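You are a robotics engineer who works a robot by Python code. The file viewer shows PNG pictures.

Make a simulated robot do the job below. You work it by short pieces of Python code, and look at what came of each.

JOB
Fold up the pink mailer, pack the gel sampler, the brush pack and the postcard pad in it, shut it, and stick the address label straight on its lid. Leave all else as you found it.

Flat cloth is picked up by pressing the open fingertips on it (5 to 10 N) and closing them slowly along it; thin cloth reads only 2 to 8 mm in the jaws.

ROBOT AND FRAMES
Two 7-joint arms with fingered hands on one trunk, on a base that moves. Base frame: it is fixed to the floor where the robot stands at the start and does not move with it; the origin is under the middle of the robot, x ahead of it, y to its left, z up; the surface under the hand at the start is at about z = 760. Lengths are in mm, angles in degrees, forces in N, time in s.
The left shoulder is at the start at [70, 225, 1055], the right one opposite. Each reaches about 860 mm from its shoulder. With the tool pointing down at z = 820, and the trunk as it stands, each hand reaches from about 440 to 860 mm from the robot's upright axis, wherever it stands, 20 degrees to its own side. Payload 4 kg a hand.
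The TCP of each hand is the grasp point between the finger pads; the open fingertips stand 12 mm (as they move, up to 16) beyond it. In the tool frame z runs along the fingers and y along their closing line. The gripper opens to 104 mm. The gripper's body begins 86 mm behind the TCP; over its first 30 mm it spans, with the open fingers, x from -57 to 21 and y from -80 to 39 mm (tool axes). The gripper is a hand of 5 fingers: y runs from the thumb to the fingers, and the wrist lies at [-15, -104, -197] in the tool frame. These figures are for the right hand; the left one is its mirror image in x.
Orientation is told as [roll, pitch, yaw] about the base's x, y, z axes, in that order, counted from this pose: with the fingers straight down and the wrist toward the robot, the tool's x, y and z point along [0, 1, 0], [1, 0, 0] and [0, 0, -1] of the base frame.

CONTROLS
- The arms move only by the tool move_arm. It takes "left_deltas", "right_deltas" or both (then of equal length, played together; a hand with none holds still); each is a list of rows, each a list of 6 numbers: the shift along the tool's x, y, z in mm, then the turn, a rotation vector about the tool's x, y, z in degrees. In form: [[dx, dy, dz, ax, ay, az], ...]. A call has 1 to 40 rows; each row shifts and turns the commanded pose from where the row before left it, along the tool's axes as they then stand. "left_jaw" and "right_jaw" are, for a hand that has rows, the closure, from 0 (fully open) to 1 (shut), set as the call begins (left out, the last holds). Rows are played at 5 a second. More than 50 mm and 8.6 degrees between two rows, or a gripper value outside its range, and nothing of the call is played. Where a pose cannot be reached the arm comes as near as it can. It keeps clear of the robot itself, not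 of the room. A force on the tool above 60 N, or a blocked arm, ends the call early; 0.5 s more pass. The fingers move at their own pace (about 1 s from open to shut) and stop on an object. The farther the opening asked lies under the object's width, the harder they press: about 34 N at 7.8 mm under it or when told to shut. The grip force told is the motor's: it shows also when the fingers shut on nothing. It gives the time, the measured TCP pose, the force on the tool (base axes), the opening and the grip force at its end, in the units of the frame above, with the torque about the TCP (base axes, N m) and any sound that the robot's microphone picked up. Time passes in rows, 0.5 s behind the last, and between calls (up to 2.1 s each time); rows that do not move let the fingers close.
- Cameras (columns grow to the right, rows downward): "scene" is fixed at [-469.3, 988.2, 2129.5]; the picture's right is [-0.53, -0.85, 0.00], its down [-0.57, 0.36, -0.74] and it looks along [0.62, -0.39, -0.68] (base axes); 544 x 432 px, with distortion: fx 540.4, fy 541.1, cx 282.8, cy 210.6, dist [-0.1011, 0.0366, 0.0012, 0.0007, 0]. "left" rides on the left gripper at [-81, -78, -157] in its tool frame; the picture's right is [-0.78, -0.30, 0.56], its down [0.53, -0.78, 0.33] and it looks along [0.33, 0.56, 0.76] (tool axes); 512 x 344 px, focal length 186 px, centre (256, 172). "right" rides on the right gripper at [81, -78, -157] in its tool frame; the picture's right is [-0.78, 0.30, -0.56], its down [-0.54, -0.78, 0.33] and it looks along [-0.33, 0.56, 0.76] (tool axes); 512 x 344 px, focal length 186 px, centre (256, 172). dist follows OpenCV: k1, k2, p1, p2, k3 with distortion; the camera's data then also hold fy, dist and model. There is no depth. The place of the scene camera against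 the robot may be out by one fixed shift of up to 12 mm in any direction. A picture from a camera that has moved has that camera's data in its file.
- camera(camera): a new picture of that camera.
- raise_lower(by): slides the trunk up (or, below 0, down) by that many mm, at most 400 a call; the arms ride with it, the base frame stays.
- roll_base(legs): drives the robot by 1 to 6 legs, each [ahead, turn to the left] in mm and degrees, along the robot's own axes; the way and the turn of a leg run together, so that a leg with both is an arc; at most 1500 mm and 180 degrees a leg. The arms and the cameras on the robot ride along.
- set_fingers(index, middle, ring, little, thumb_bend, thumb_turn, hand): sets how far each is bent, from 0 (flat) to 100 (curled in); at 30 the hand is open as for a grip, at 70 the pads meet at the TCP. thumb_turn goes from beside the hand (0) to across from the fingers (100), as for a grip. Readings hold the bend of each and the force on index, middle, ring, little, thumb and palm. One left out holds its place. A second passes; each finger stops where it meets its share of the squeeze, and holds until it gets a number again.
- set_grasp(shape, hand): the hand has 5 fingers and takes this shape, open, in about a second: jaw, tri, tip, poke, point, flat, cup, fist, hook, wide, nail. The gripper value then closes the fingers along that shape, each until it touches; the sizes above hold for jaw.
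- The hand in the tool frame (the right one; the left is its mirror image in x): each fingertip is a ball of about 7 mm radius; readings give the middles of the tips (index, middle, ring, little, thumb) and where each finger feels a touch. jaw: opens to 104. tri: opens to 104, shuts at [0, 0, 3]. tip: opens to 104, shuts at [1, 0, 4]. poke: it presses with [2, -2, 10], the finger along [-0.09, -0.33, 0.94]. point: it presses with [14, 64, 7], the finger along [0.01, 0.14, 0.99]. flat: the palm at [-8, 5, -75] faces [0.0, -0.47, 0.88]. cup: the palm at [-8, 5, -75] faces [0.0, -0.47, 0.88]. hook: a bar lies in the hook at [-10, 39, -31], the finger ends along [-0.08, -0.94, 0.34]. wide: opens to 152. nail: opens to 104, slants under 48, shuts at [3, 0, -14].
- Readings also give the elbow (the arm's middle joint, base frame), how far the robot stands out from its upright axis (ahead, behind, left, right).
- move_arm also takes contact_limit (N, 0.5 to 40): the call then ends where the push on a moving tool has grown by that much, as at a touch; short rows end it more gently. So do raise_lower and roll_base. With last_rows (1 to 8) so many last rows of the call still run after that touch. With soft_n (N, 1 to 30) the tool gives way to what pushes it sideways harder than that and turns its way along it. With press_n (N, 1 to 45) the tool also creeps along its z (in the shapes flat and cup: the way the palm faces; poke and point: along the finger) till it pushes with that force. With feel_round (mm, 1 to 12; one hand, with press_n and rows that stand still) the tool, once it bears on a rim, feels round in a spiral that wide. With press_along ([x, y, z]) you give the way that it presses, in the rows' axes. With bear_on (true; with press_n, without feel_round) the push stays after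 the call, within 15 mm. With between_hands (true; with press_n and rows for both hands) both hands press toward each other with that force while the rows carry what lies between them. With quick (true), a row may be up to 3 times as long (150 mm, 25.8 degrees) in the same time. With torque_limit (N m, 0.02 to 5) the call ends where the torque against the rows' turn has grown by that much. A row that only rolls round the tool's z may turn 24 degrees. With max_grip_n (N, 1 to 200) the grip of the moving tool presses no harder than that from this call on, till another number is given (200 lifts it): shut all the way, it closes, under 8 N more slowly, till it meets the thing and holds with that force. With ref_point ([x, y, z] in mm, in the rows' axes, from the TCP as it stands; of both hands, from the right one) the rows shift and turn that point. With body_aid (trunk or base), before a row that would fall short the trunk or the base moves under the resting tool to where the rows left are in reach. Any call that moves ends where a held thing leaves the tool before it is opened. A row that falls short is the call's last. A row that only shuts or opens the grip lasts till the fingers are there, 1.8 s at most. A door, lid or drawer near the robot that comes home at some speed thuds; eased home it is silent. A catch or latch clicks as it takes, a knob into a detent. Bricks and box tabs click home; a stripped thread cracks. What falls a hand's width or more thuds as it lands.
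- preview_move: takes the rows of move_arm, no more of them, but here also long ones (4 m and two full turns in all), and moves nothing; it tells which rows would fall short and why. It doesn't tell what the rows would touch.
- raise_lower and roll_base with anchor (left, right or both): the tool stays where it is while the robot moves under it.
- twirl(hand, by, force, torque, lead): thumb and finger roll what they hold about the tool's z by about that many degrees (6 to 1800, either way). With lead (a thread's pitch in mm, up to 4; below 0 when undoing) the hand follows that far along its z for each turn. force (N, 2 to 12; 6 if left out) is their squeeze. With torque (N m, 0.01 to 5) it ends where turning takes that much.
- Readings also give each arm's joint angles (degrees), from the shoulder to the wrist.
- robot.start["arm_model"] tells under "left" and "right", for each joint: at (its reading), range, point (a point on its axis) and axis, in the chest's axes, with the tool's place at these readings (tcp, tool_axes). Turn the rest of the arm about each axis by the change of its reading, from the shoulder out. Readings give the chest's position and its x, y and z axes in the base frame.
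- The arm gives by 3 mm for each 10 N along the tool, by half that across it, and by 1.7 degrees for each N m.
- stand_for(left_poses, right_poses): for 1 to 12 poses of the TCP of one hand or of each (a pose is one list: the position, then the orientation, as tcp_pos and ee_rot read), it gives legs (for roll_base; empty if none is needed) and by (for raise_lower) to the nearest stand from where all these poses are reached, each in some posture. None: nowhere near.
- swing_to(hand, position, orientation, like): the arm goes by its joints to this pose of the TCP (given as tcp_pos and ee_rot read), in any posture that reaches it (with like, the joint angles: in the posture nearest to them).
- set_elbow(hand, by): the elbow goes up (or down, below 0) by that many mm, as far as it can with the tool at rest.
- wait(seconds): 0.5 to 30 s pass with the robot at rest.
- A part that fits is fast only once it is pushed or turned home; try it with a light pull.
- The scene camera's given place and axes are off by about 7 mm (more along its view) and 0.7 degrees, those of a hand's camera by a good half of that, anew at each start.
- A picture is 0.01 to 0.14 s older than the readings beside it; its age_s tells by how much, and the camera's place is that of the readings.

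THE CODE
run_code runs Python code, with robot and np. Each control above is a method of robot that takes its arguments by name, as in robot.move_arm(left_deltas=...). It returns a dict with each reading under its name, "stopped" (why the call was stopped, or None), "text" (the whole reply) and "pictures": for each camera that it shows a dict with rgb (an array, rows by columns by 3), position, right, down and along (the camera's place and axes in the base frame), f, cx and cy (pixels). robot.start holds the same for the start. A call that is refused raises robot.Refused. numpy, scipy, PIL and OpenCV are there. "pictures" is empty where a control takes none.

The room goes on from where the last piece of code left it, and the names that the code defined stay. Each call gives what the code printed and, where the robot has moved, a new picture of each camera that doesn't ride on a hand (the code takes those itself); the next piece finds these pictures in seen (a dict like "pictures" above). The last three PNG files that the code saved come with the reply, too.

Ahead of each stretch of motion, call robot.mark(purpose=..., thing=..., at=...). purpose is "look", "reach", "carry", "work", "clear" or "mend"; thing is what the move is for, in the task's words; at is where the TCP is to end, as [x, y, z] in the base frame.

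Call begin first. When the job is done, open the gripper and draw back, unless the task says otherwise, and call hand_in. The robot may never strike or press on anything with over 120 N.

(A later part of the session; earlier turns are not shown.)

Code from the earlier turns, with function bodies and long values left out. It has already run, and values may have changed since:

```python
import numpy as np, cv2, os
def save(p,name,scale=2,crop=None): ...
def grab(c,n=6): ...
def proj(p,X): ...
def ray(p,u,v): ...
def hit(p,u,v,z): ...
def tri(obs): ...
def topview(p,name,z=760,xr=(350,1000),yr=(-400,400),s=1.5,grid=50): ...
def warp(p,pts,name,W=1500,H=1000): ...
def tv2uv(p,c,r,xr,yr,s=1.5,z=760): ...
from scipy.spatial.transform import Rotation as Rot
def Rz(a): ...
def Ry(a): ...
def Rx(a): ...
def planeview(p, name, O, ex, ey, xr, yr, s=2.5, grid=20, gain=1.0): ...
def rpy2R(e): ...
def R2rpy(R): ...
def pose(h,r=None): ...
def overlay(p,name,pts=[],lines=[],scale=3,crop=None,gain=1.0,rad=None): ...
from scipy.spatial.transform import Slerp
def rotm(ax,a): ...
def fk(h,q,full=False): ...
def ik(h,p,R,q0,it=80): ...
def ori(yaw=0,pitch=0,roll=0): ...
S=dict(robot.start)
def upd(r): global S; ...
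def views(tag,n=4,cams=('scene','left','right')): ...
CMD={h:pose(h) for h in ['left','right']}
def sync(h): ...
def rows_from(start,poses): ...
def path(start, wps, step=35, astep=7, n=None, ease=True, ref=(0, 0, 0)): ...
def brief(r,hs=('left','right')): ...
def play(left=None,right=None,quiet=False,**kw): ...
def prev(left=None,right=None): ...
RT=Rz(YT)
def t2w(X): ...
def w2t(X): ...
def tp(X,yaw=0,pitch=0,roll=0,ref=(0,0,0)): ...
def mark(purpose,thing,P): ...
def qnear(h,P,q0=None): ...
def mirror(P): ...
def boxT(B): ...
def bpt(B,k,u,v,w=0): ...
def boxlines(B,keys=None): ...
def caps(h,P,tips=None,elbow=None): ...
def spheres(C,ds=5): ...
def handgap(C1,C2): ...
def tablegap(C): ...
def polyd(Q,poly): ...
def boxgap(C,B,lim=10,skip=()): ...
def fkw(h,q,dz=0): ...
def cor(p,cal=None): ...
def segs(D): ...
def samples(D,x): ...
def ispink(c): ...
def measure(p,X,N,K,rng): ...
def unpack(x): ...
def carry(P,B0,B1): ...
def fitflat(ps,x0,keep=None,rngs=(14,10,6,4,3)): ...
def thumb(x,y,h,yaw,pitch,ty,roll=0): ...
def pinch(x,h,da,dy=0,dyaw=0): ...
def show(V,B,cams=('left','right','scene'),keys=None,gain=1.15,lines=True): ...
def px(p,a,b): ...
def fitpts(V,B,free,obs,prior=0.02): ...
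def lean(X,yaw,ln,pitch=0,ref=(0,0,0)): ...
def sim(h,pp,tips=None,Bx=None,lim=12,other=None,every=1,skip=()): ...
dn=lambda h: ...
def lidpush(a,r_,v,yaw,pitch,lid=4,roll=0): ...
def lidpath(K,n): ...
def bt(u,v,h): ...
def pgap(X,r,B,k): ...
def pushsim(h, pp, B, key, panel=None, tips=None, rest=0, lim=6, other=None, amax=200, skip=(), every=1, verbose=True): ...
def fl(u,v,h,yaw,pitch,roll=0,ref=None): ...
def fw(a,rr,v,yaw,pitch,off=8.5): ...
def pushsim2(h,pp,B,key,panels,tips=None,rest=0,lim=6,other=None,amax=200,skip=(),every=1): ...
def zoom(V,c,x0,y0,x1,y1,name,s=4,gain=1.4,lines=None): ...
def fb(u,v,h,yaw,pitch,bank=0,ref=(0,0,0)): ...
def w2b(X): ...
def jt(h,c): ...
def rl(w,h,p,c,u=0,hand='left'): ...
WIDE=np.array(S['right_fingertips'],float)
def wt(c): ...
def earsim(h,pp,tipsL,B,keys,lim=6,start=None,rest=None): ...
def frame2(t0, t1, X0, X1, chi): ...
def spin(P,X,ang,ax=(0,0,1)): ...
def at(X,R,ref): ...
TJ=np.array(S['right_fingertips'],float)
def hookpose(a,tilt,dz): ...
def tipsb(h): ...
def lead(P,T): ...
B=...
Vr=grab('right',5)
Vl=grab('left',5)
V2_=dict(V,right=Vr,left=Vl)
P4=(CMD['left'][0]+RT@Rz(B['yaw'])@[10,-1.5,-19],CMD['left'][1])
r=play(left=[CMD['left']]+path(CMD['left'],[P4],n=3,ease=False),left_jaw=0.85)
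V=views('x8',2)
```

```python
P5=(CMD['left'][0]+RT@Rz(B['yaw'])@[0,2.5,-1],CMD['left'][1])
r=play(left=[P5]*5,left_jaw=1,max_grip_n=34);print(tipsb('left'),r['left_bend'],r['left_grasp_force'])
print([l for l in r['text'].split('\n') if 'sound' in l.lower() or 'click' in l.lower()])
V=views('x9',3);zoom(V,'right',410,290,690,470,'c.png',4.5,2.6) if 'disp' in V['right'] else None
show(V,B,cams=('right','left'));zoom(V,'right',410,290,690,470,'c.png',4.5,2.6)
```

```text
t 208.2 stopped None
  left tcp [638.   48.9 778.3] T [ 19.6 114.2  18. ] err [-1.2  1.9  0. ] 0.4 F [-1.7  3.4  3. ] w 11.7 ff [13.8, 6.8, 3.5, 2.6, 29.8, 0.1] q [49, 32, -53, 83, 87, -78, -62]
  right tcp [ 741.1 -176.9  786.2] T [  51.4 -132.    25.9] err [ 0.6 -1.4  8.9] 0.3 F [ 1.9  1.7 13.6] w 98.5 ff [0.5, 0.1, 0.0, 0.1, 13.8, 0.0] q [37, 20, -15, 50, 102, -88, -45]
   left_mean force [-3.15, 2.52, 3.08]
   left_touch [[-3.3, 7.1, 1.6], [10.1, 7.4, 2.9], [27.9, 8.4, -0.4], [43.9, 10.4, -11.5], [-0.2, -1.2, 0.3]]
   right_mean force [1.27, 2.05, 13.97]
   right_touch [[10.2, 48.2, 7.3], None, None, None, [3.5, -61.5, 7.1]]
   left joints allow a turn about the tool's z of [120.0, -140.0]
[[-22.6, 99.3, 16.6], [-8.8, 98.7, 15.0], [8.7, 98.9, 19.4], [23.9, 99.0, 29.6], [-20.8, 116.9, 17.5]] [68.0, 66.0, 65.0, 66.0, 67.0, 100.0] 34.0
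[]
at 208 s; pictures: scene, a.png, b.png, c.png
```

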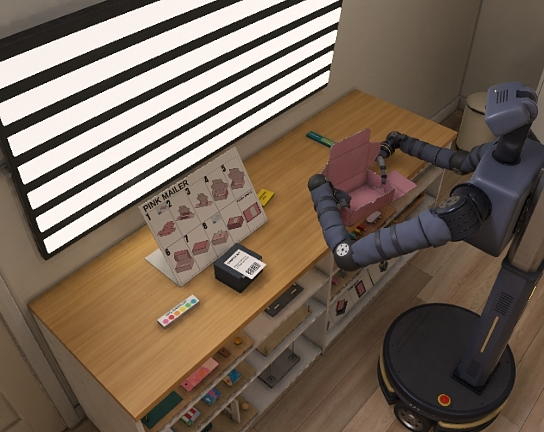

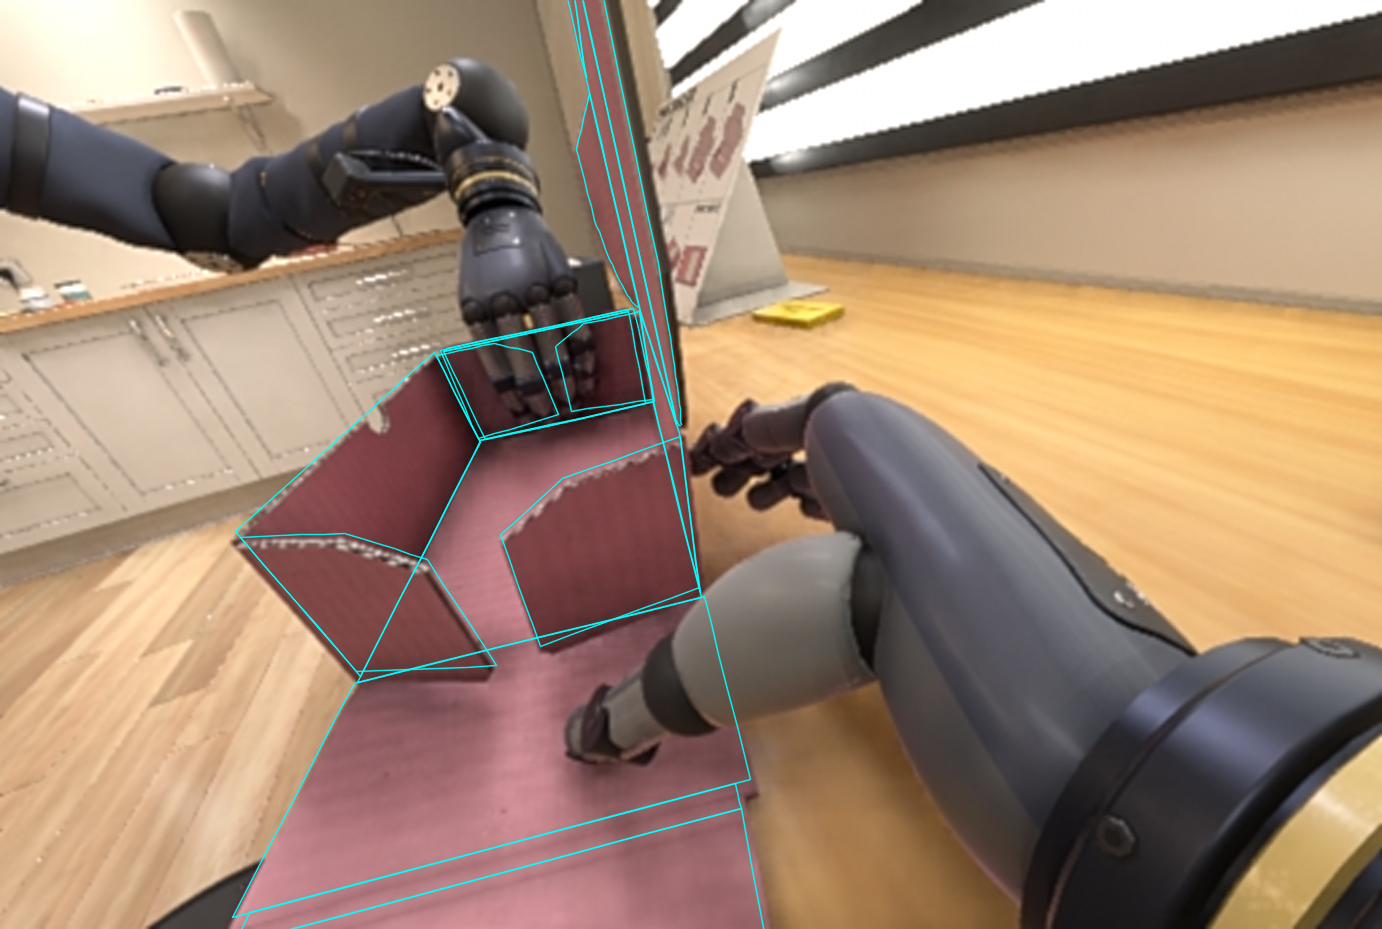

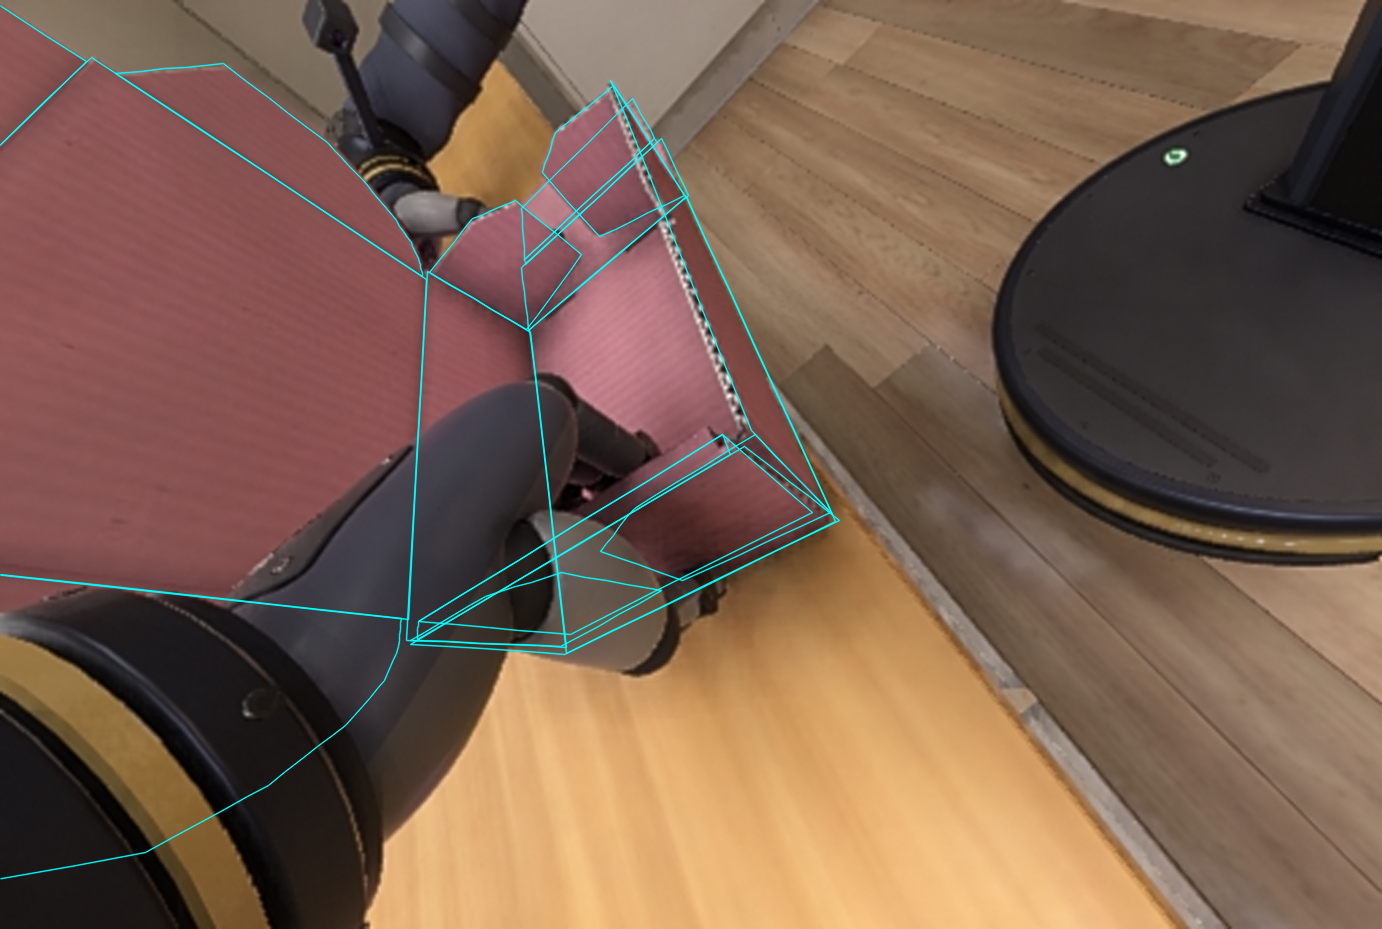

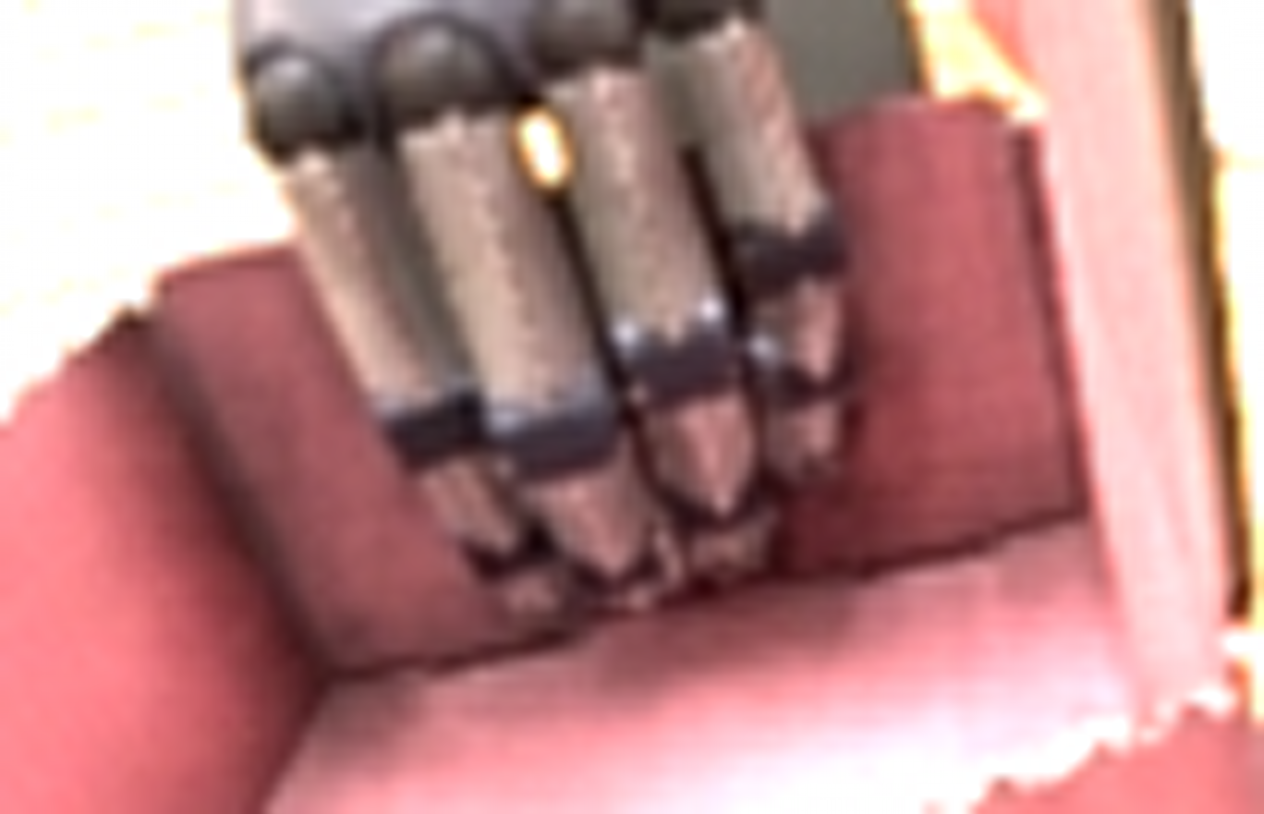

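```python
r=play(left=[CMD['left']]*3,left_jaw=0.76);print(tipsb('left'),r['left_bend'],r['left_grasp_force'])
print(list(r.keys()))
V=views('x10',3);show(V,B,cams=('right','left'));zoom(V,'right',410,290,690,470,'c.png',4.5,2.6)
```

```text
t 210.5 stopped None
  left tcp [637.3  48.  779.9] T [ 18.7 113.5  19.6] err [-2.1  1.2  1.6] 0.8 F [-0.1 -1.3  1.5] w 24.6 ff [0.1, 0.5, 0.5, 0.0, 0.0, 0.1] q [49, 32, -53, 83, 88, -79, -63]
  right tcp [ 741.3 -177.   786. ] T [  51.5 -132.1   25.7] err [ 0.8 -1.6  8.7] 0.3 F [ 1.3  1.5 14.4] w 98.2 ff [0.1, 0.0, 0.1, 0.0, 14.1, 0.0] q [37, 20, -15, 50, 102, -88, -45]
   left_mean force [-0.23, -0.45, 0.57]
   left_touch [None, [11.6, 13.9, 5.2], [28.4, 15.0, 0.3], None, None]
   right_mean force [0.85, 1.95, 13.89]
   right_touch [None, None, None, None, [3.5, -61.8, 7.0]]
   left joints allow a turn about the tool's z of [120.0, -140.0]
[[-26.1, 90.0, 16.1], [-8.9, 90.4, 16.0], [8.2, 90.5, 19.1], [23.4, 91.6, 31.2], [-22.2, 130.0, 16.5]] [60.0, 59.0, 60.0, 61.0, 61.0, 100.0] 0.1
['stopped', 'text', 'time', 'left_tcp_pos', 'left_ee_rot', 'left_contact_force', 'left_mean force', 'left_wrist_torque', 'left_width', 'left_grasp_force', 'left_shape', 'left_bend', 'left_finger forces', 'left_fingertips', 'left_touch', 'left_joint angles', 'left_elbow', 'right_tcp_pos', 'right_ee_rot', 'right_contact_force', 'right_mean force', 'right_wrist_torque', 'right_width', 'right_grasp_force', 'right_shape', 'right_bend', 'right_finger forces', 'right_fingertips', 'right_touch', 'right_joint angles', 'right_elbow', "left joints allow a turn about the tool's z of", 'trunk travel left (down, up)', 'robot x, y, heading', 'stands out', 'chest position', 'chest axes', 'pictures']
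at 211 s; pictures: scene, a.png, b.png, c.png
```

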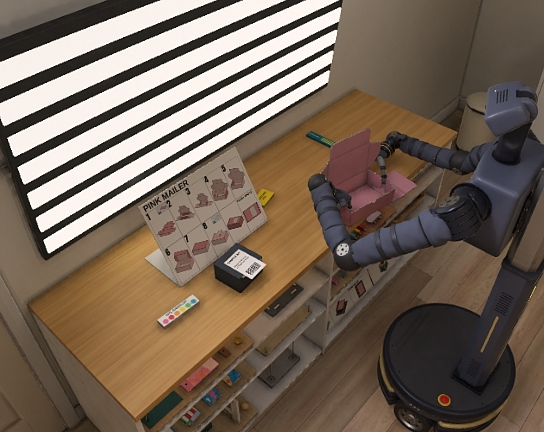

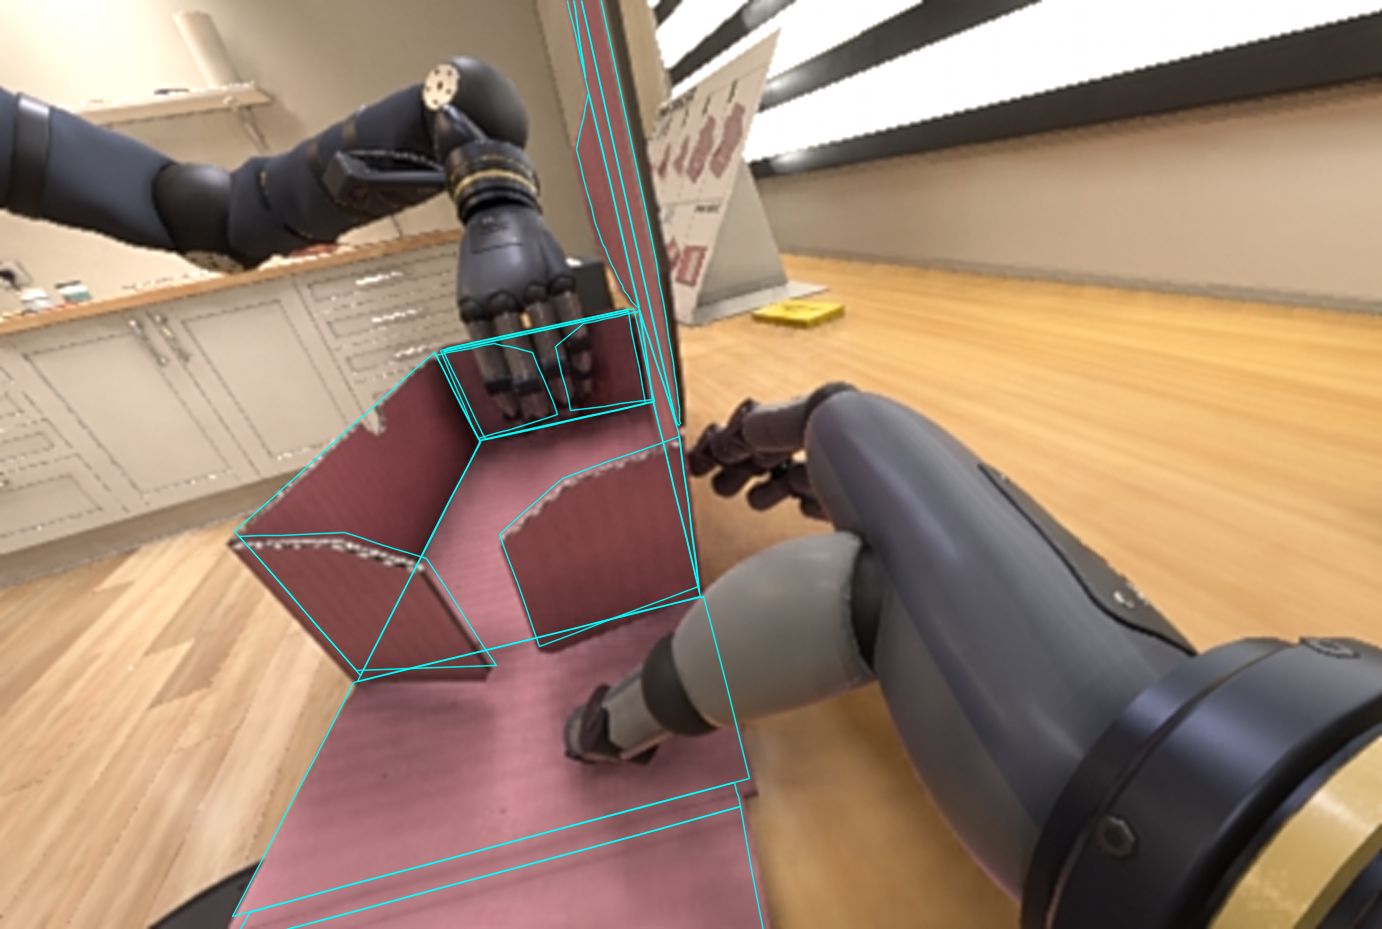

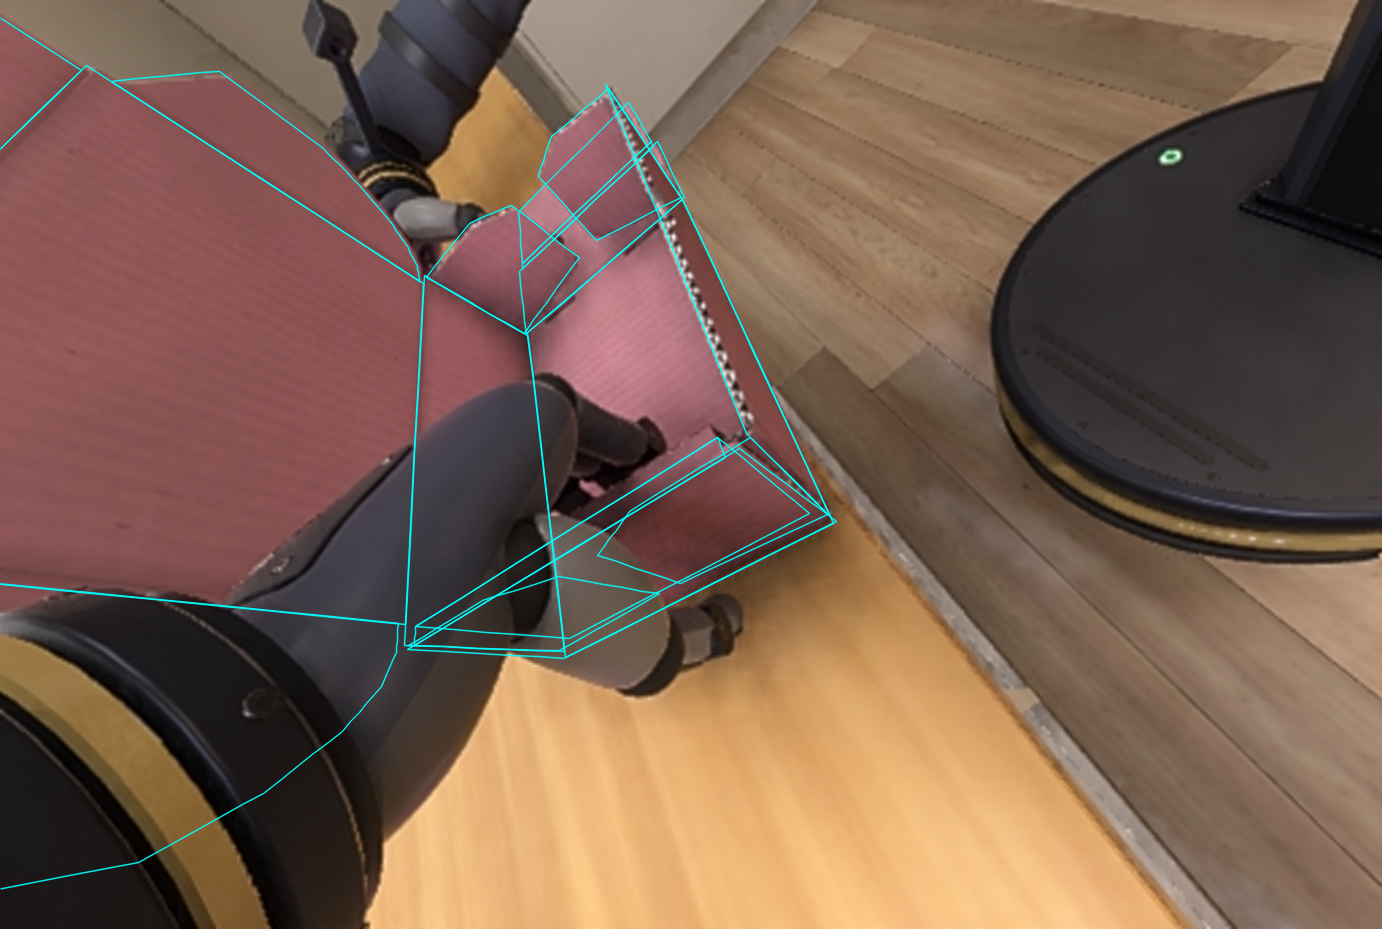

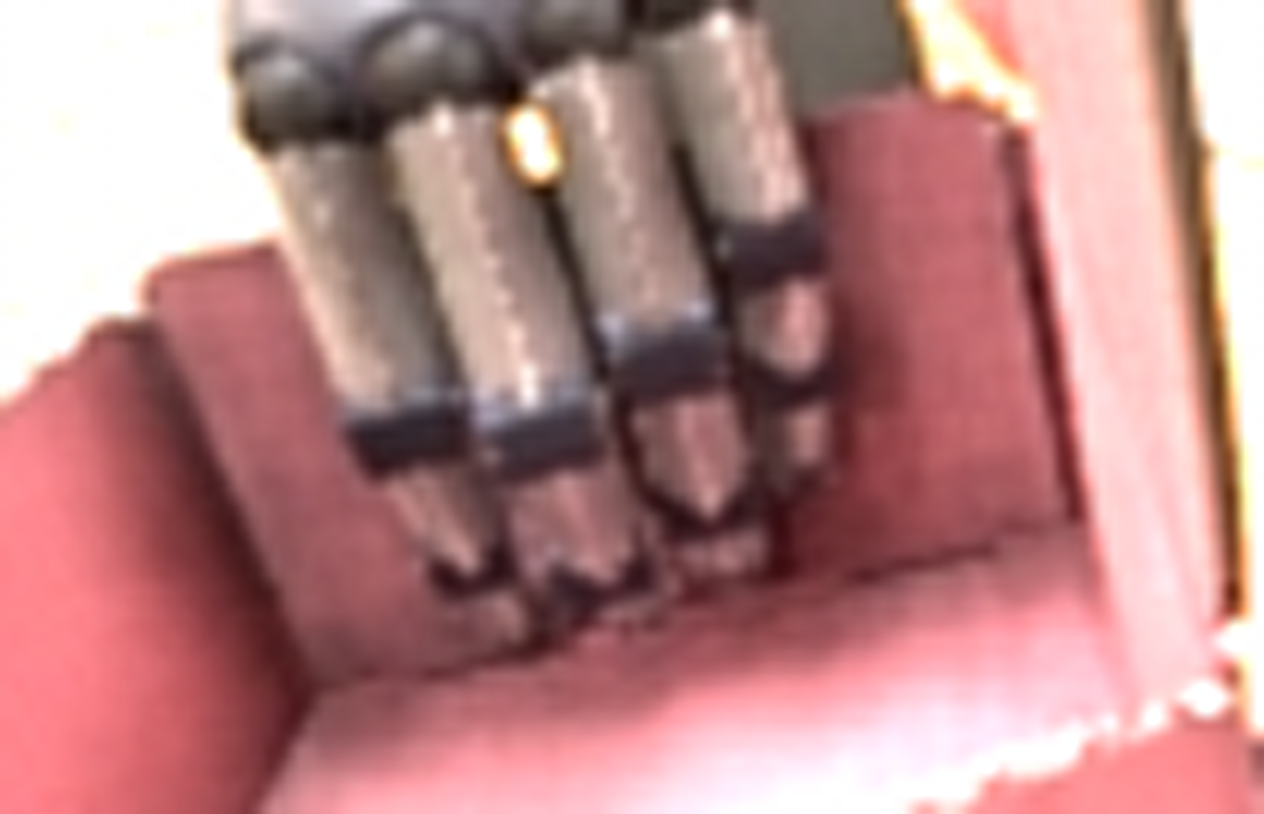

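```python
B=fitpts(V,B,['x','y','yaw','front','back','sideL'],[('right','base',-69,-112.7,352,690),('right','base',69,-112.7,702,596),('right','front',-142.4,-109.8,231,543),('right','back',141.4,-109.8,681,442),('right','front',-142.4,109.8,436,359),('right','sideR',70.3,-186,756,795),('left','base',-69,-112.7,684,199),('left','base',69,-112.7,527,332),('left','base',-69,112.7,832,522),('left','front',-142.4,109.8,751,430),('left','front',-142.4,-109.8,610,92),('left','sideL',-70.3,186,740,444)])
print(tipsb('right'),tipsb('left'))
Pr=pose('right');CMD['right']=(Pr[0]-[0,0,8.5],CMD['right'][1])
TR=TJ
def vpose(dv,du=0,yaw=-8,h=40,bank=55):
    P=fb(0,0,h,yaw,0,bank);a=w2b(P[0]+P[1]@np.array([1,-74,-11.6]));b=w2b(P[0]+P[1]@np.array([5.8,74.4,-15]))
    m=(a+b)/2;return fb(-m[0]+du,-111-m[1]+dv,h,yaw,0,bank),a-m,b-m
for yw in (-8,-4,0,2):
    P,a,b=vpose(0,0,yw);print(yw,np.round(a,1),np.round(b,1),[np.round(w2b(P[0]+P[1]@t)).tolist() for t in WIDE],boxgap(caps('right',P,WIDE),B,8))
```

```text
{'x': 15.7, 'y': -0.3, 'yaw': -11.9, 'front': 86.1, 'back': 85.5, 'sideL': 89.4} res [1.0, -1.8, -0.4, 1.2, -0.6, -3.3, -0.1, -3.1, -1.4, -2.4, -1.8, -4.2, -1.0, -0.7, -0.0, -0.4, -0.2, -1.3, -1.9, -1.5, -1.7, -3.8, -0.6, 0.2]
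[[80.2, -77.8, 45.5], [92.0, -80.2, 33.5], [105.2, -82.1, 24.1], [125.0, -92.8, 20.6], [27.3, -165.6, 13.0]] [[-25.9, 91.7, 16.1], [-8.7, 92.1, 16.0], [8.4, 92.2, 19.1], [23.6, 93.3, 31.2], [-22.0, 131.8, 16.5]]
-8 [-73.5  10.3  -2.9] [ 73.5 -10.3   2.9] [[81.0, -121.0, 53.0], [79.0, -130.0, 38.0], [76.0, -140.0, 24.0], [66.0, -165.0, 22.0], [-82.0, -101.0, 48.0]] front/thumb:-5.5 back/f0:5.2 earFR/thumb:-5.3 earBR/f0:4.8
-4 [-74.    5.2  -2.9] [74.  -5.2  2.9] [[81.0, -116.0, 53.0], [80.0, -124.0, 38.0], [77.0, -134.0, 24.0], [70.0, -160.0, 22.0], [-83.0, -107.0, 48.0]] front/thumb:-2.5 back/f0:1.2 back/f1:7.7 earFR/thumb:-2.5 earBR/f0:0.9 earBR/f1:7.3
0 [-74.2   0.   -2.9] [74.2 -0.   2.9] [[81.0, -110.0, 53.0], [81.0, -118.0, 38.0], [79.0, -129.0, 24.0], [73.0, -155.0, 22.0], [-83.0, -112.0, 48.0]] front/thumb:0.7 back/f0:-2.7 back/f1:3.5 earFR/thumb:0.7 earBR/f0:-2.6 earBR/f1:3.3
2 [-74.2  -2.6  -2.9] [74.2  2.6  2.9] [[81.0, -107.0, 53.0], [81.0, -116.0, 38.0], [79.0, -126.0, 24.0], [75.0, -152.0, 22.0], [-83.0, -115.0, 48.0]] front/thumb:2.6 back/f0:-4.3 back/f1:1.8 earFR/thumb:2.3 earBR/f0:-4.7 earBR/f1:1.9
at 211 s; pictures: none, as the robot has not moved
```

```python
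PV,a,b=vpose(0,0,-1.5);Pv0=vpose(-20,0,-1.5)[0]
TR=np.array(S['right_fingertips'],float);TR[4]=[0,-52,3]
Pr=pose('right');Rm=Slerp([0,1],Rot.from_matrix([Pr[1],PV[1]]))
I_=TR[0]
W=[(Pr[0]+[0,0,4],Pr[1]),at((92,-100,55),Rm(0.2).as_matrix(),I_),at((84,-130,56),Rm(0.55).as_matrix(),I_),(Pv0[0]+RT@Rz(B['yaw'])@[6,-18,4],Rm(0.9).as_matrix())]
pr=path(CMD['right'],W,step=15,astep=7,ref=I_)
sim('right',pr,TR,B,lim=9)
pr2=path(pr[-1],[Pv0,vpose(-6,0,-1.5)[0]],step=10,astep=5,ease=False)
keep=S['right_joint angles'];sim('right',pr2,WIDE,B,lim=9)
r=prev(right=pr+pr2)
```

```text
0 [  52 -132   24] [ 37  20 -16  50 103 -88 -45] e0 tab -3.8 thumb back/f0:-1.3 sideR/thumb:-5.8 
1 [  51 -132   31] [ 35  21 -16  53 104 -86 -42] e0 tab 4.2 thumb back/f0:-1.5 sideR/thumb:2.2 
2 [  51 -141   36] [ 31  24 -14  60 104 -81 -36] e0 tab 10.4 thumb back/f0:5.5 sideR/thumb:8.4 
3 [  49 -151   38] [ 27  26 -12  67 103 -76 -30] e0 tab 14.8 thumb  
4 [  41 -157   40] [ 21  28 -10  75 102 -71 -24] e0 tab 18.6 thumb back/f0:7.9 earBR/f0:8.6 
5 [  34 -163   42] [ 16  29  -8  82  99 -66 -17] e0 tab 20.1 f3  
6 [  27 -165   44] [ 12  31  -7  89  96 -60 -10] e0 tab 19.9 f3  
7 [  22 -161   46] [  8  31  -7  95  90 -54  -1] e0 tab 19.5 f3  
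8 [  14 -155   46] [  4  32  -7 101  83 -49   9] e0 tab 18.1 f3  
9 [   5 -148   46] [  0  32  -7 108  73 -45  21] e0 tab 15.7 f3 earBR/f0:8.7 
10 [  -3 -142   45] [ -3  31  -8 112  63 -43  31] e0 tab 13.5 f3 earBR/f0:6.1 
11 [  -7 -139   44] [ -5  30  -7 114  57 -43  36] e0 tab 12.4 f3 earBR/f0:4.7 
0 [  -9 -130   42] [ -6  26  -7 116  51 -45  40] e0 tab 17.1 f3  
1 [ -10 -122   40] [ -6  24  -7 118  44 -47  45] e0 tab 15 f3  
2 [  -9 -114   40] [ -6  22  -8 118  41 -47  47] e0 tab 14.6 f3  
3 [  -7 -106   40] [ -5  22  -9 118  39 -47  48] e0 tab 14.6 f3 front/thumb:3.3 back/f0:2.9 earFR/thumb:3.3 earBR/f0:2.8 
preview 16 rows: every row is in reach
right fingertips at the last pose, as now bent (base frame): [[726.0, -161.0, 805.0], [727.0, -170.0, 791.0], [729.0, -182.0, 780.0], [730.0, -205.0, 776.0], [619.0, -168.0, 809.0]]
at 211 s; pictures: scene
```

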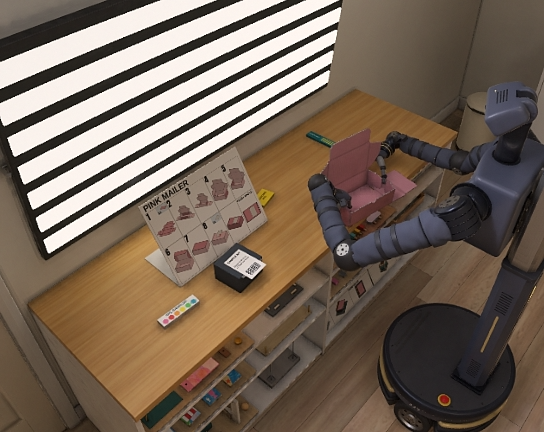

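```python
mark('mend','pink mailer: squeeze front and back walls upright',PV)
r=upd(robot.set_fingers(thumb_bend=72,hand='left'));print(tipsb('left'),r['left_finger forces'])
r=play(right=pr[:4]);sync('right')
W=[(pr[7][0]+RT@Rz(B['yaw'])@[0,12,0],pr[7][1]),Pv0,vpose(-7,0,-1.5)[0]]
pr2=path(CMD['right'],W,step=15,astep=7)
sim('right',pr2,WIDE,B,lim=9)
```

```text
[[-27.3, 95.5, 14.7], [-10.1, 96.0, 14.5], [6.9, 96.1, 17.7], [22.1, 97.1, 29.8], [-22.9, 119.0, 16.6]] [0.6, 1.1, 1.2, 0.0, 7.9, 0.0]
t 213.7 stopped None
  left tcp [637.3  48.7 778. ] T [ 18.9 114.2  17.7] err [-1.9  1.9 -0.3] 0.9 F [-0.8  1.   1. ] w 7.9 ff [1.5, 1.8, 1.7, 0.0, 5.2, 0.0] q [49, 32, -53, 83, 88, -79, -63]
  right tcp [ 743.5 -196.2  799.5] T [  48.  -151.1   39.2] err [-0.8 -0.1  0.8] 0.8 F [-0.4 -0.1  0.1] w 90.0 ff [0.3, 0.1, 0.1, 0.0, 0.1, 0.0] q [26, 25, -10, 68, 101, -78, -30]
   left_touch [[-6.6, 16.0, 3.8], [11.0, 15.0, 5.1], [28.1, 16.2, 1.1], None, [1.1, 6.2, -0.3]]
   right_touch [[10.0, 47.1, 7.2], None, None, None, None]
   right joints allow a turn about the tool's z of [170.0, -50.0]
0 [  46 -152   40] [ 24  25  -9  71 101 -75 -28] e0 tab 17.7 thumb  
1 [  42 -153   42] [ 20  26  -8  77  99 -71 -22] e0 tab 22.1 thumb  
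2 [  36 -152   44] [ 16  27  -7  84  96 -65 -15] e0 tab 27.1 thumb  
3 [  30 -151   46] [ 11  28  -7  90  92 -60  -7] e0 tab 31.7 f3  
4 [  24 -149   46] [  7  29  -6  96  87 -54   1] e0 tab 29.2 f3  
5 [  15 -145   45] [  3  30  -7 103  79 -49  11] e0 tab 25.8 f3  
6 [   4 -138   43] [ -1  29  -7 109  69 -46  23] e0 tab 21.6 f3  
7 [  -5 -129   41] [ -4  27  -7 114  57 -45  34] e0 tab 17.7 f3  
8 [  -9 -121   40] [ -6  23  -7 118  44 -47  44] e0 tab 14.9 f3  
9 [  -8 -113   40] [ -6  22  -8 118  41 -47  47] e0 tab 14.6 f3 front/thumb:8.3 back/f0:8.6 earFR/thumb:7.9 earBR/f0:8.1 
10 [  -7 -107   40] [ -5  21  -9 118  39 -47  48] e0 tab 14.6 f3 front/thumb:3.8 back/f0:3.7 earFR/thumb:3.9 earBR/f0:3.5
at 214 s; pictures: scene
```

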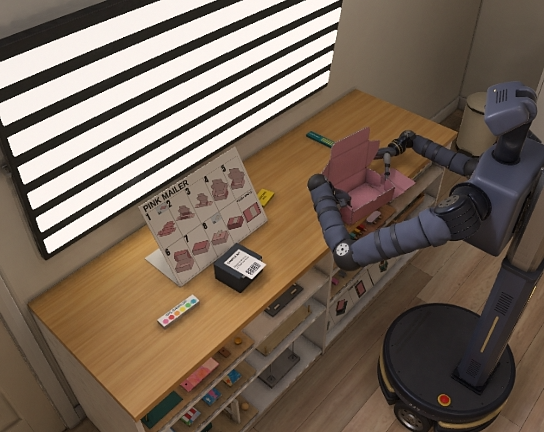

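```python
r=play(right=pr2[:9],right_jaw=0);print(tipsb('right'),r['right_fingertips'])
V=views('v0',3);B.update(y=B['y']-4);show(V,B,cams=('right','left','scene'))
```

```text
t 216.1 stopped None
  left tcp [637.3  48.8 778. ] T [ 18.9 114.3  17.7] err [-1.9  2.  -0.3] 0.9 F [-0.2  0.6 -0.5] w 7.1 ff [2.8, 2.4, 1.2, 0.1, 6.5, 0.0] q [49, 32, -53, 83, 88, -79, -63]
  right tcp [ 678.9 -185.8  801.5] T [ -10.7 -122.1   41.2] err [-1.3 -1.   1.2] 0.2 F [0.2 0.  0.1] w 150.6 ff [0.0, 0.1, 0.0, 0.0, 0.0, 0.1] q [-7, 21, -5, 118, 44, -49, 42]
   left_touch [[-7.2, 18.8, 5.1], [11.1, 16.9, 4.9], [26.6, 15.7, 1.5], None, [0.5, 7.8, -1.5]]
   right joints allow a turn about the tool's z of [130.0, -20.0]
[[81.9, -133.4, 55.2], [82.5, -142.2, 40.0], [82.1, -155.5, 28.1], [75.9, -182.6, 25.9], [-83.2, -135.5, 48.8]] [[6.5, 82.7, -14.3], [-10.9, 83.3, -12.8], [-28.3, 83.0, -16.9], [-45.7, 77.0, -37.9], [-0.1, -82.4, -14.2]]
at 216 s; pictures: scene, a.png, b.png, c.png
```

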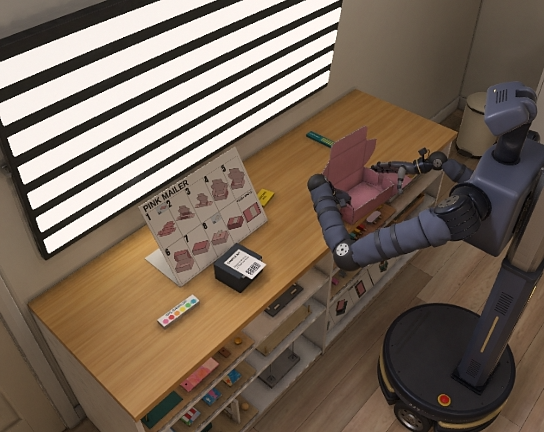

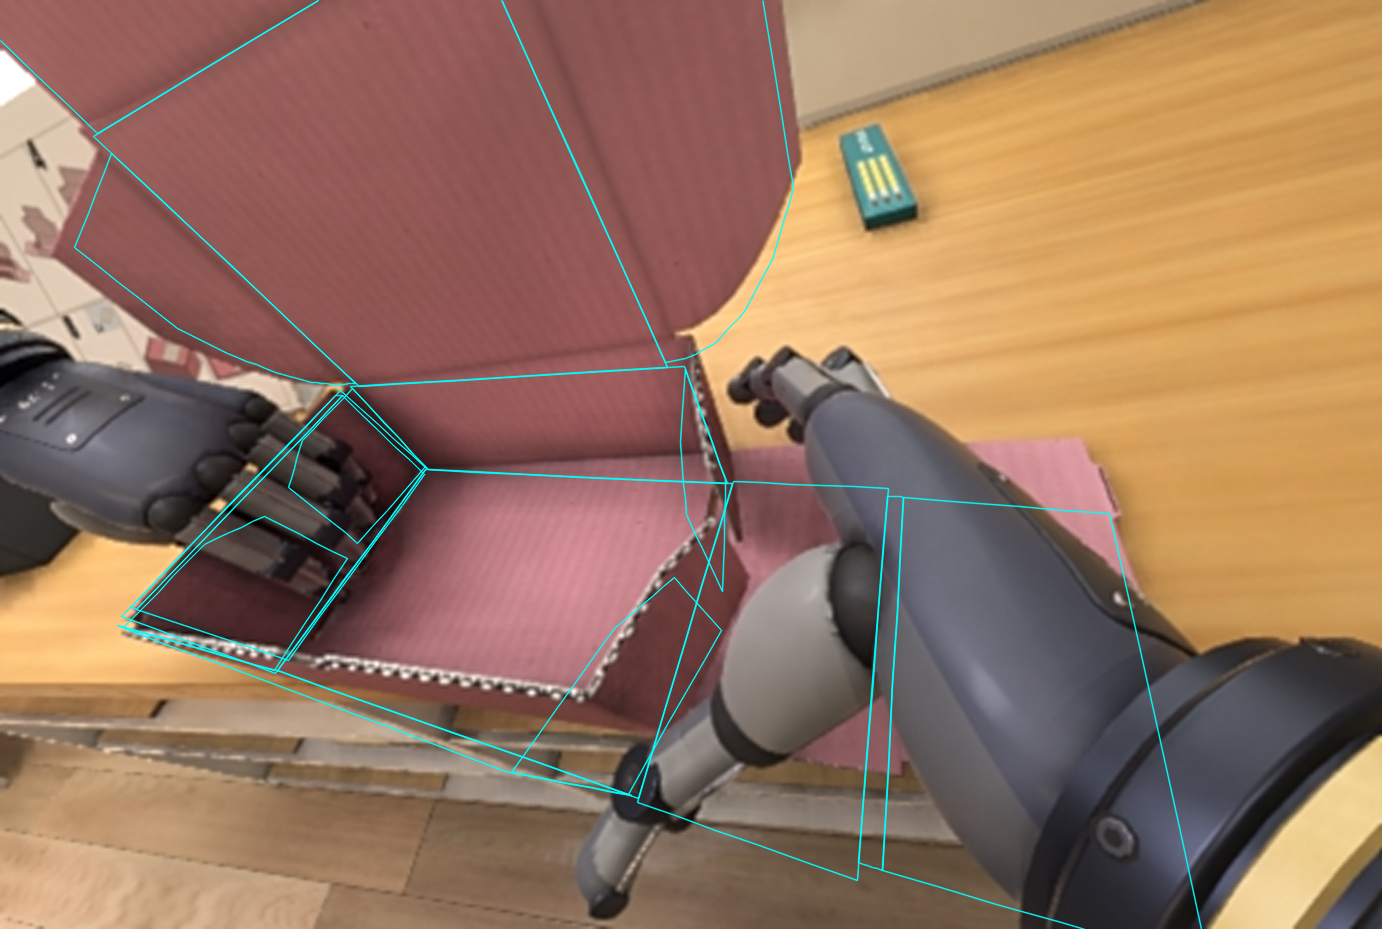

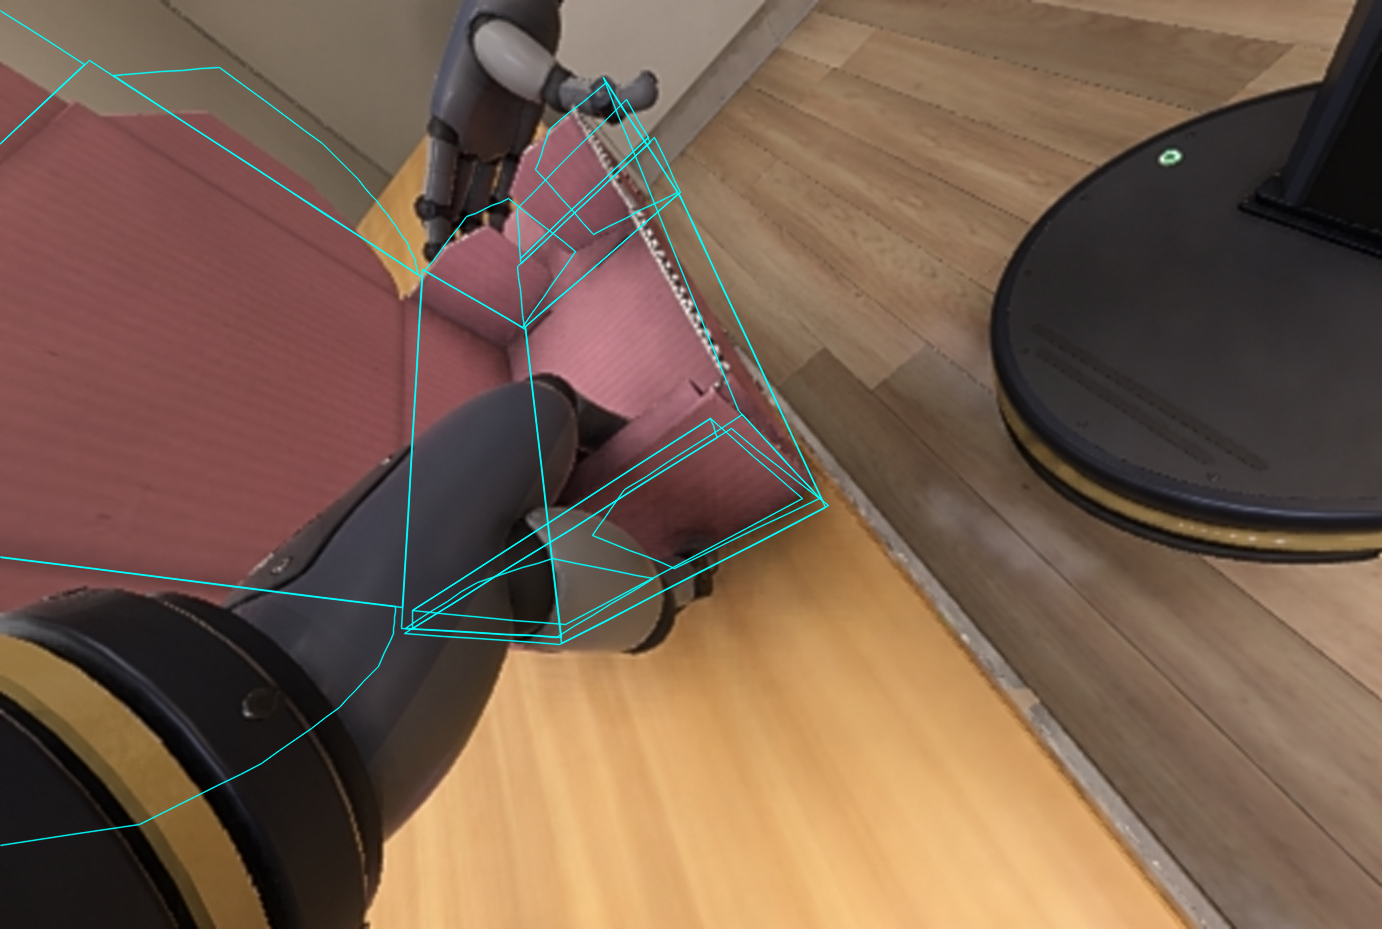

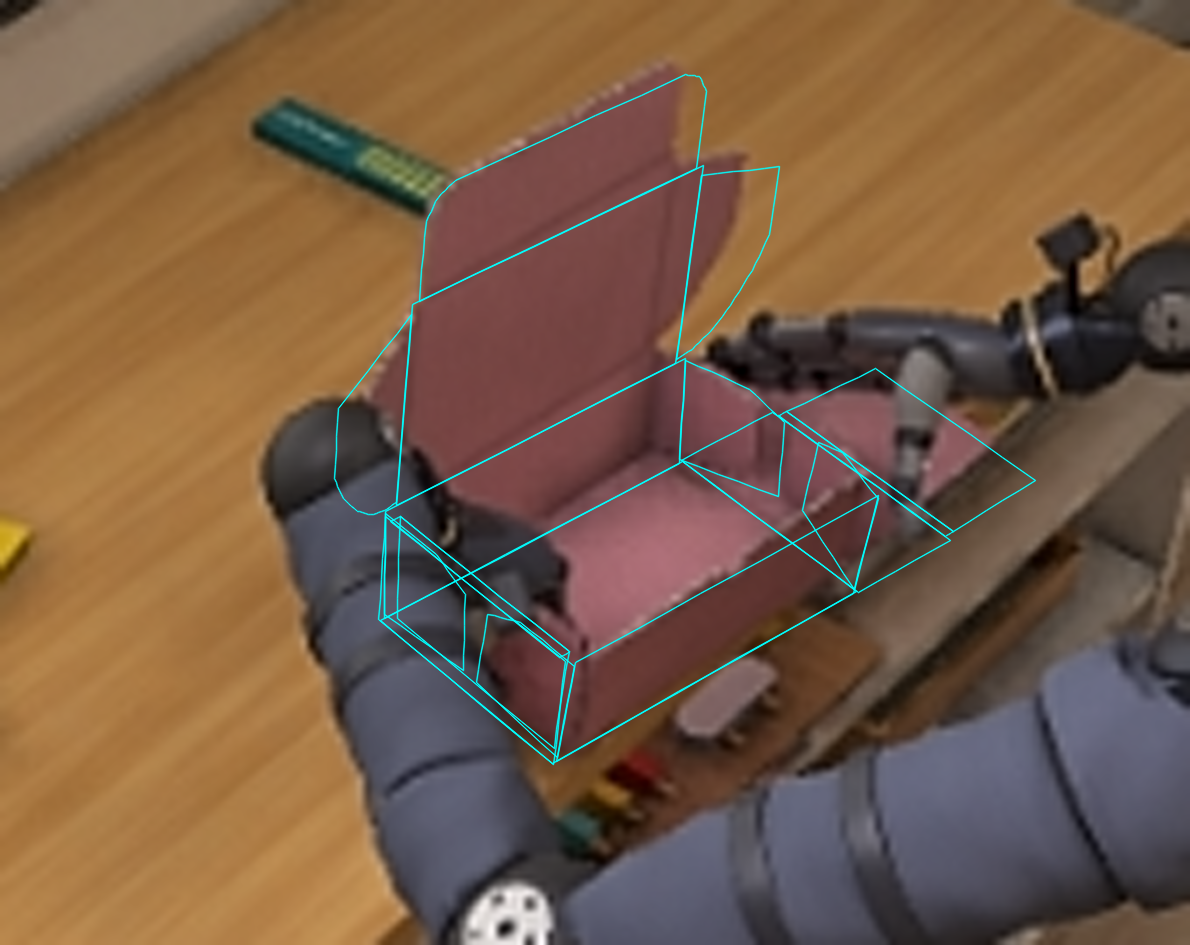

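```python
B.setdefault('roll',0);B.setdefault('pitch',0)
B=fitpts(V,B,['x','y','z','yaw','roll','pitch','front','back'],[('right','front',-142.4,-109.8,587,695),('right','front',-142.4,109.8,124,630),('right','back',141.4,-109.8,692,338),('right','back',141.4,109.8,345,386),('right','base',69,-112.7,731,450),('right','innerR',63,-263.5,1083,438),('right','sideR',-70.3,-186,872,771),('right','lid',275.5,102,80,127),('left','base',69,-112.7,508,346),('left','front',-142.4,-109.8,574,110),('left','front',-142.4,109.8,724,372),('left','back',141.4,-109.8,414,296),('left','lid',275.5,-102,74,104),('left','sideL',-70.3,186,714,392),('scene','lid',275.5,-102,672,160),('scene','sideL',-70.3,186,582,640),('scene','back',141.4,-109.8,660,352)])
show(V,B,cams=('right','left','scene'));print(tipsb('left'))
```

```text
{'x': 26.8, 'y': -9.1, 'z': 1.8, 'yaw': -6.1, 'roll': 1.3, 'pitch': -0.7, 'front': 85.3, 'back': 85.5} res [-0.7, -0.4, 0.3, 0.2, -0.1, -0.6, -0.9, -1.2, 1.1, 0.3, -3.5, 2.6, 8.5, 0.1, 0.6, 0.3, -0.7, 1.9, 0.1, -1.1, 0.0, 0.1, -4.1, 0.4, 0.7, -0.8, 0.2, -0.1, 0.5, -1.3, 0.1, 1.4, -1.0, -1.2]
[[-28.0, 98.5, 12.5], [-10.4, 99.6, 12.3], [5.6, 98.3, 17.1], [21.0, 98.8, 29.3], [-22.2, 118.2, 18.3]]
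at 216 s; pictures: a.png, b.png, c.png
```

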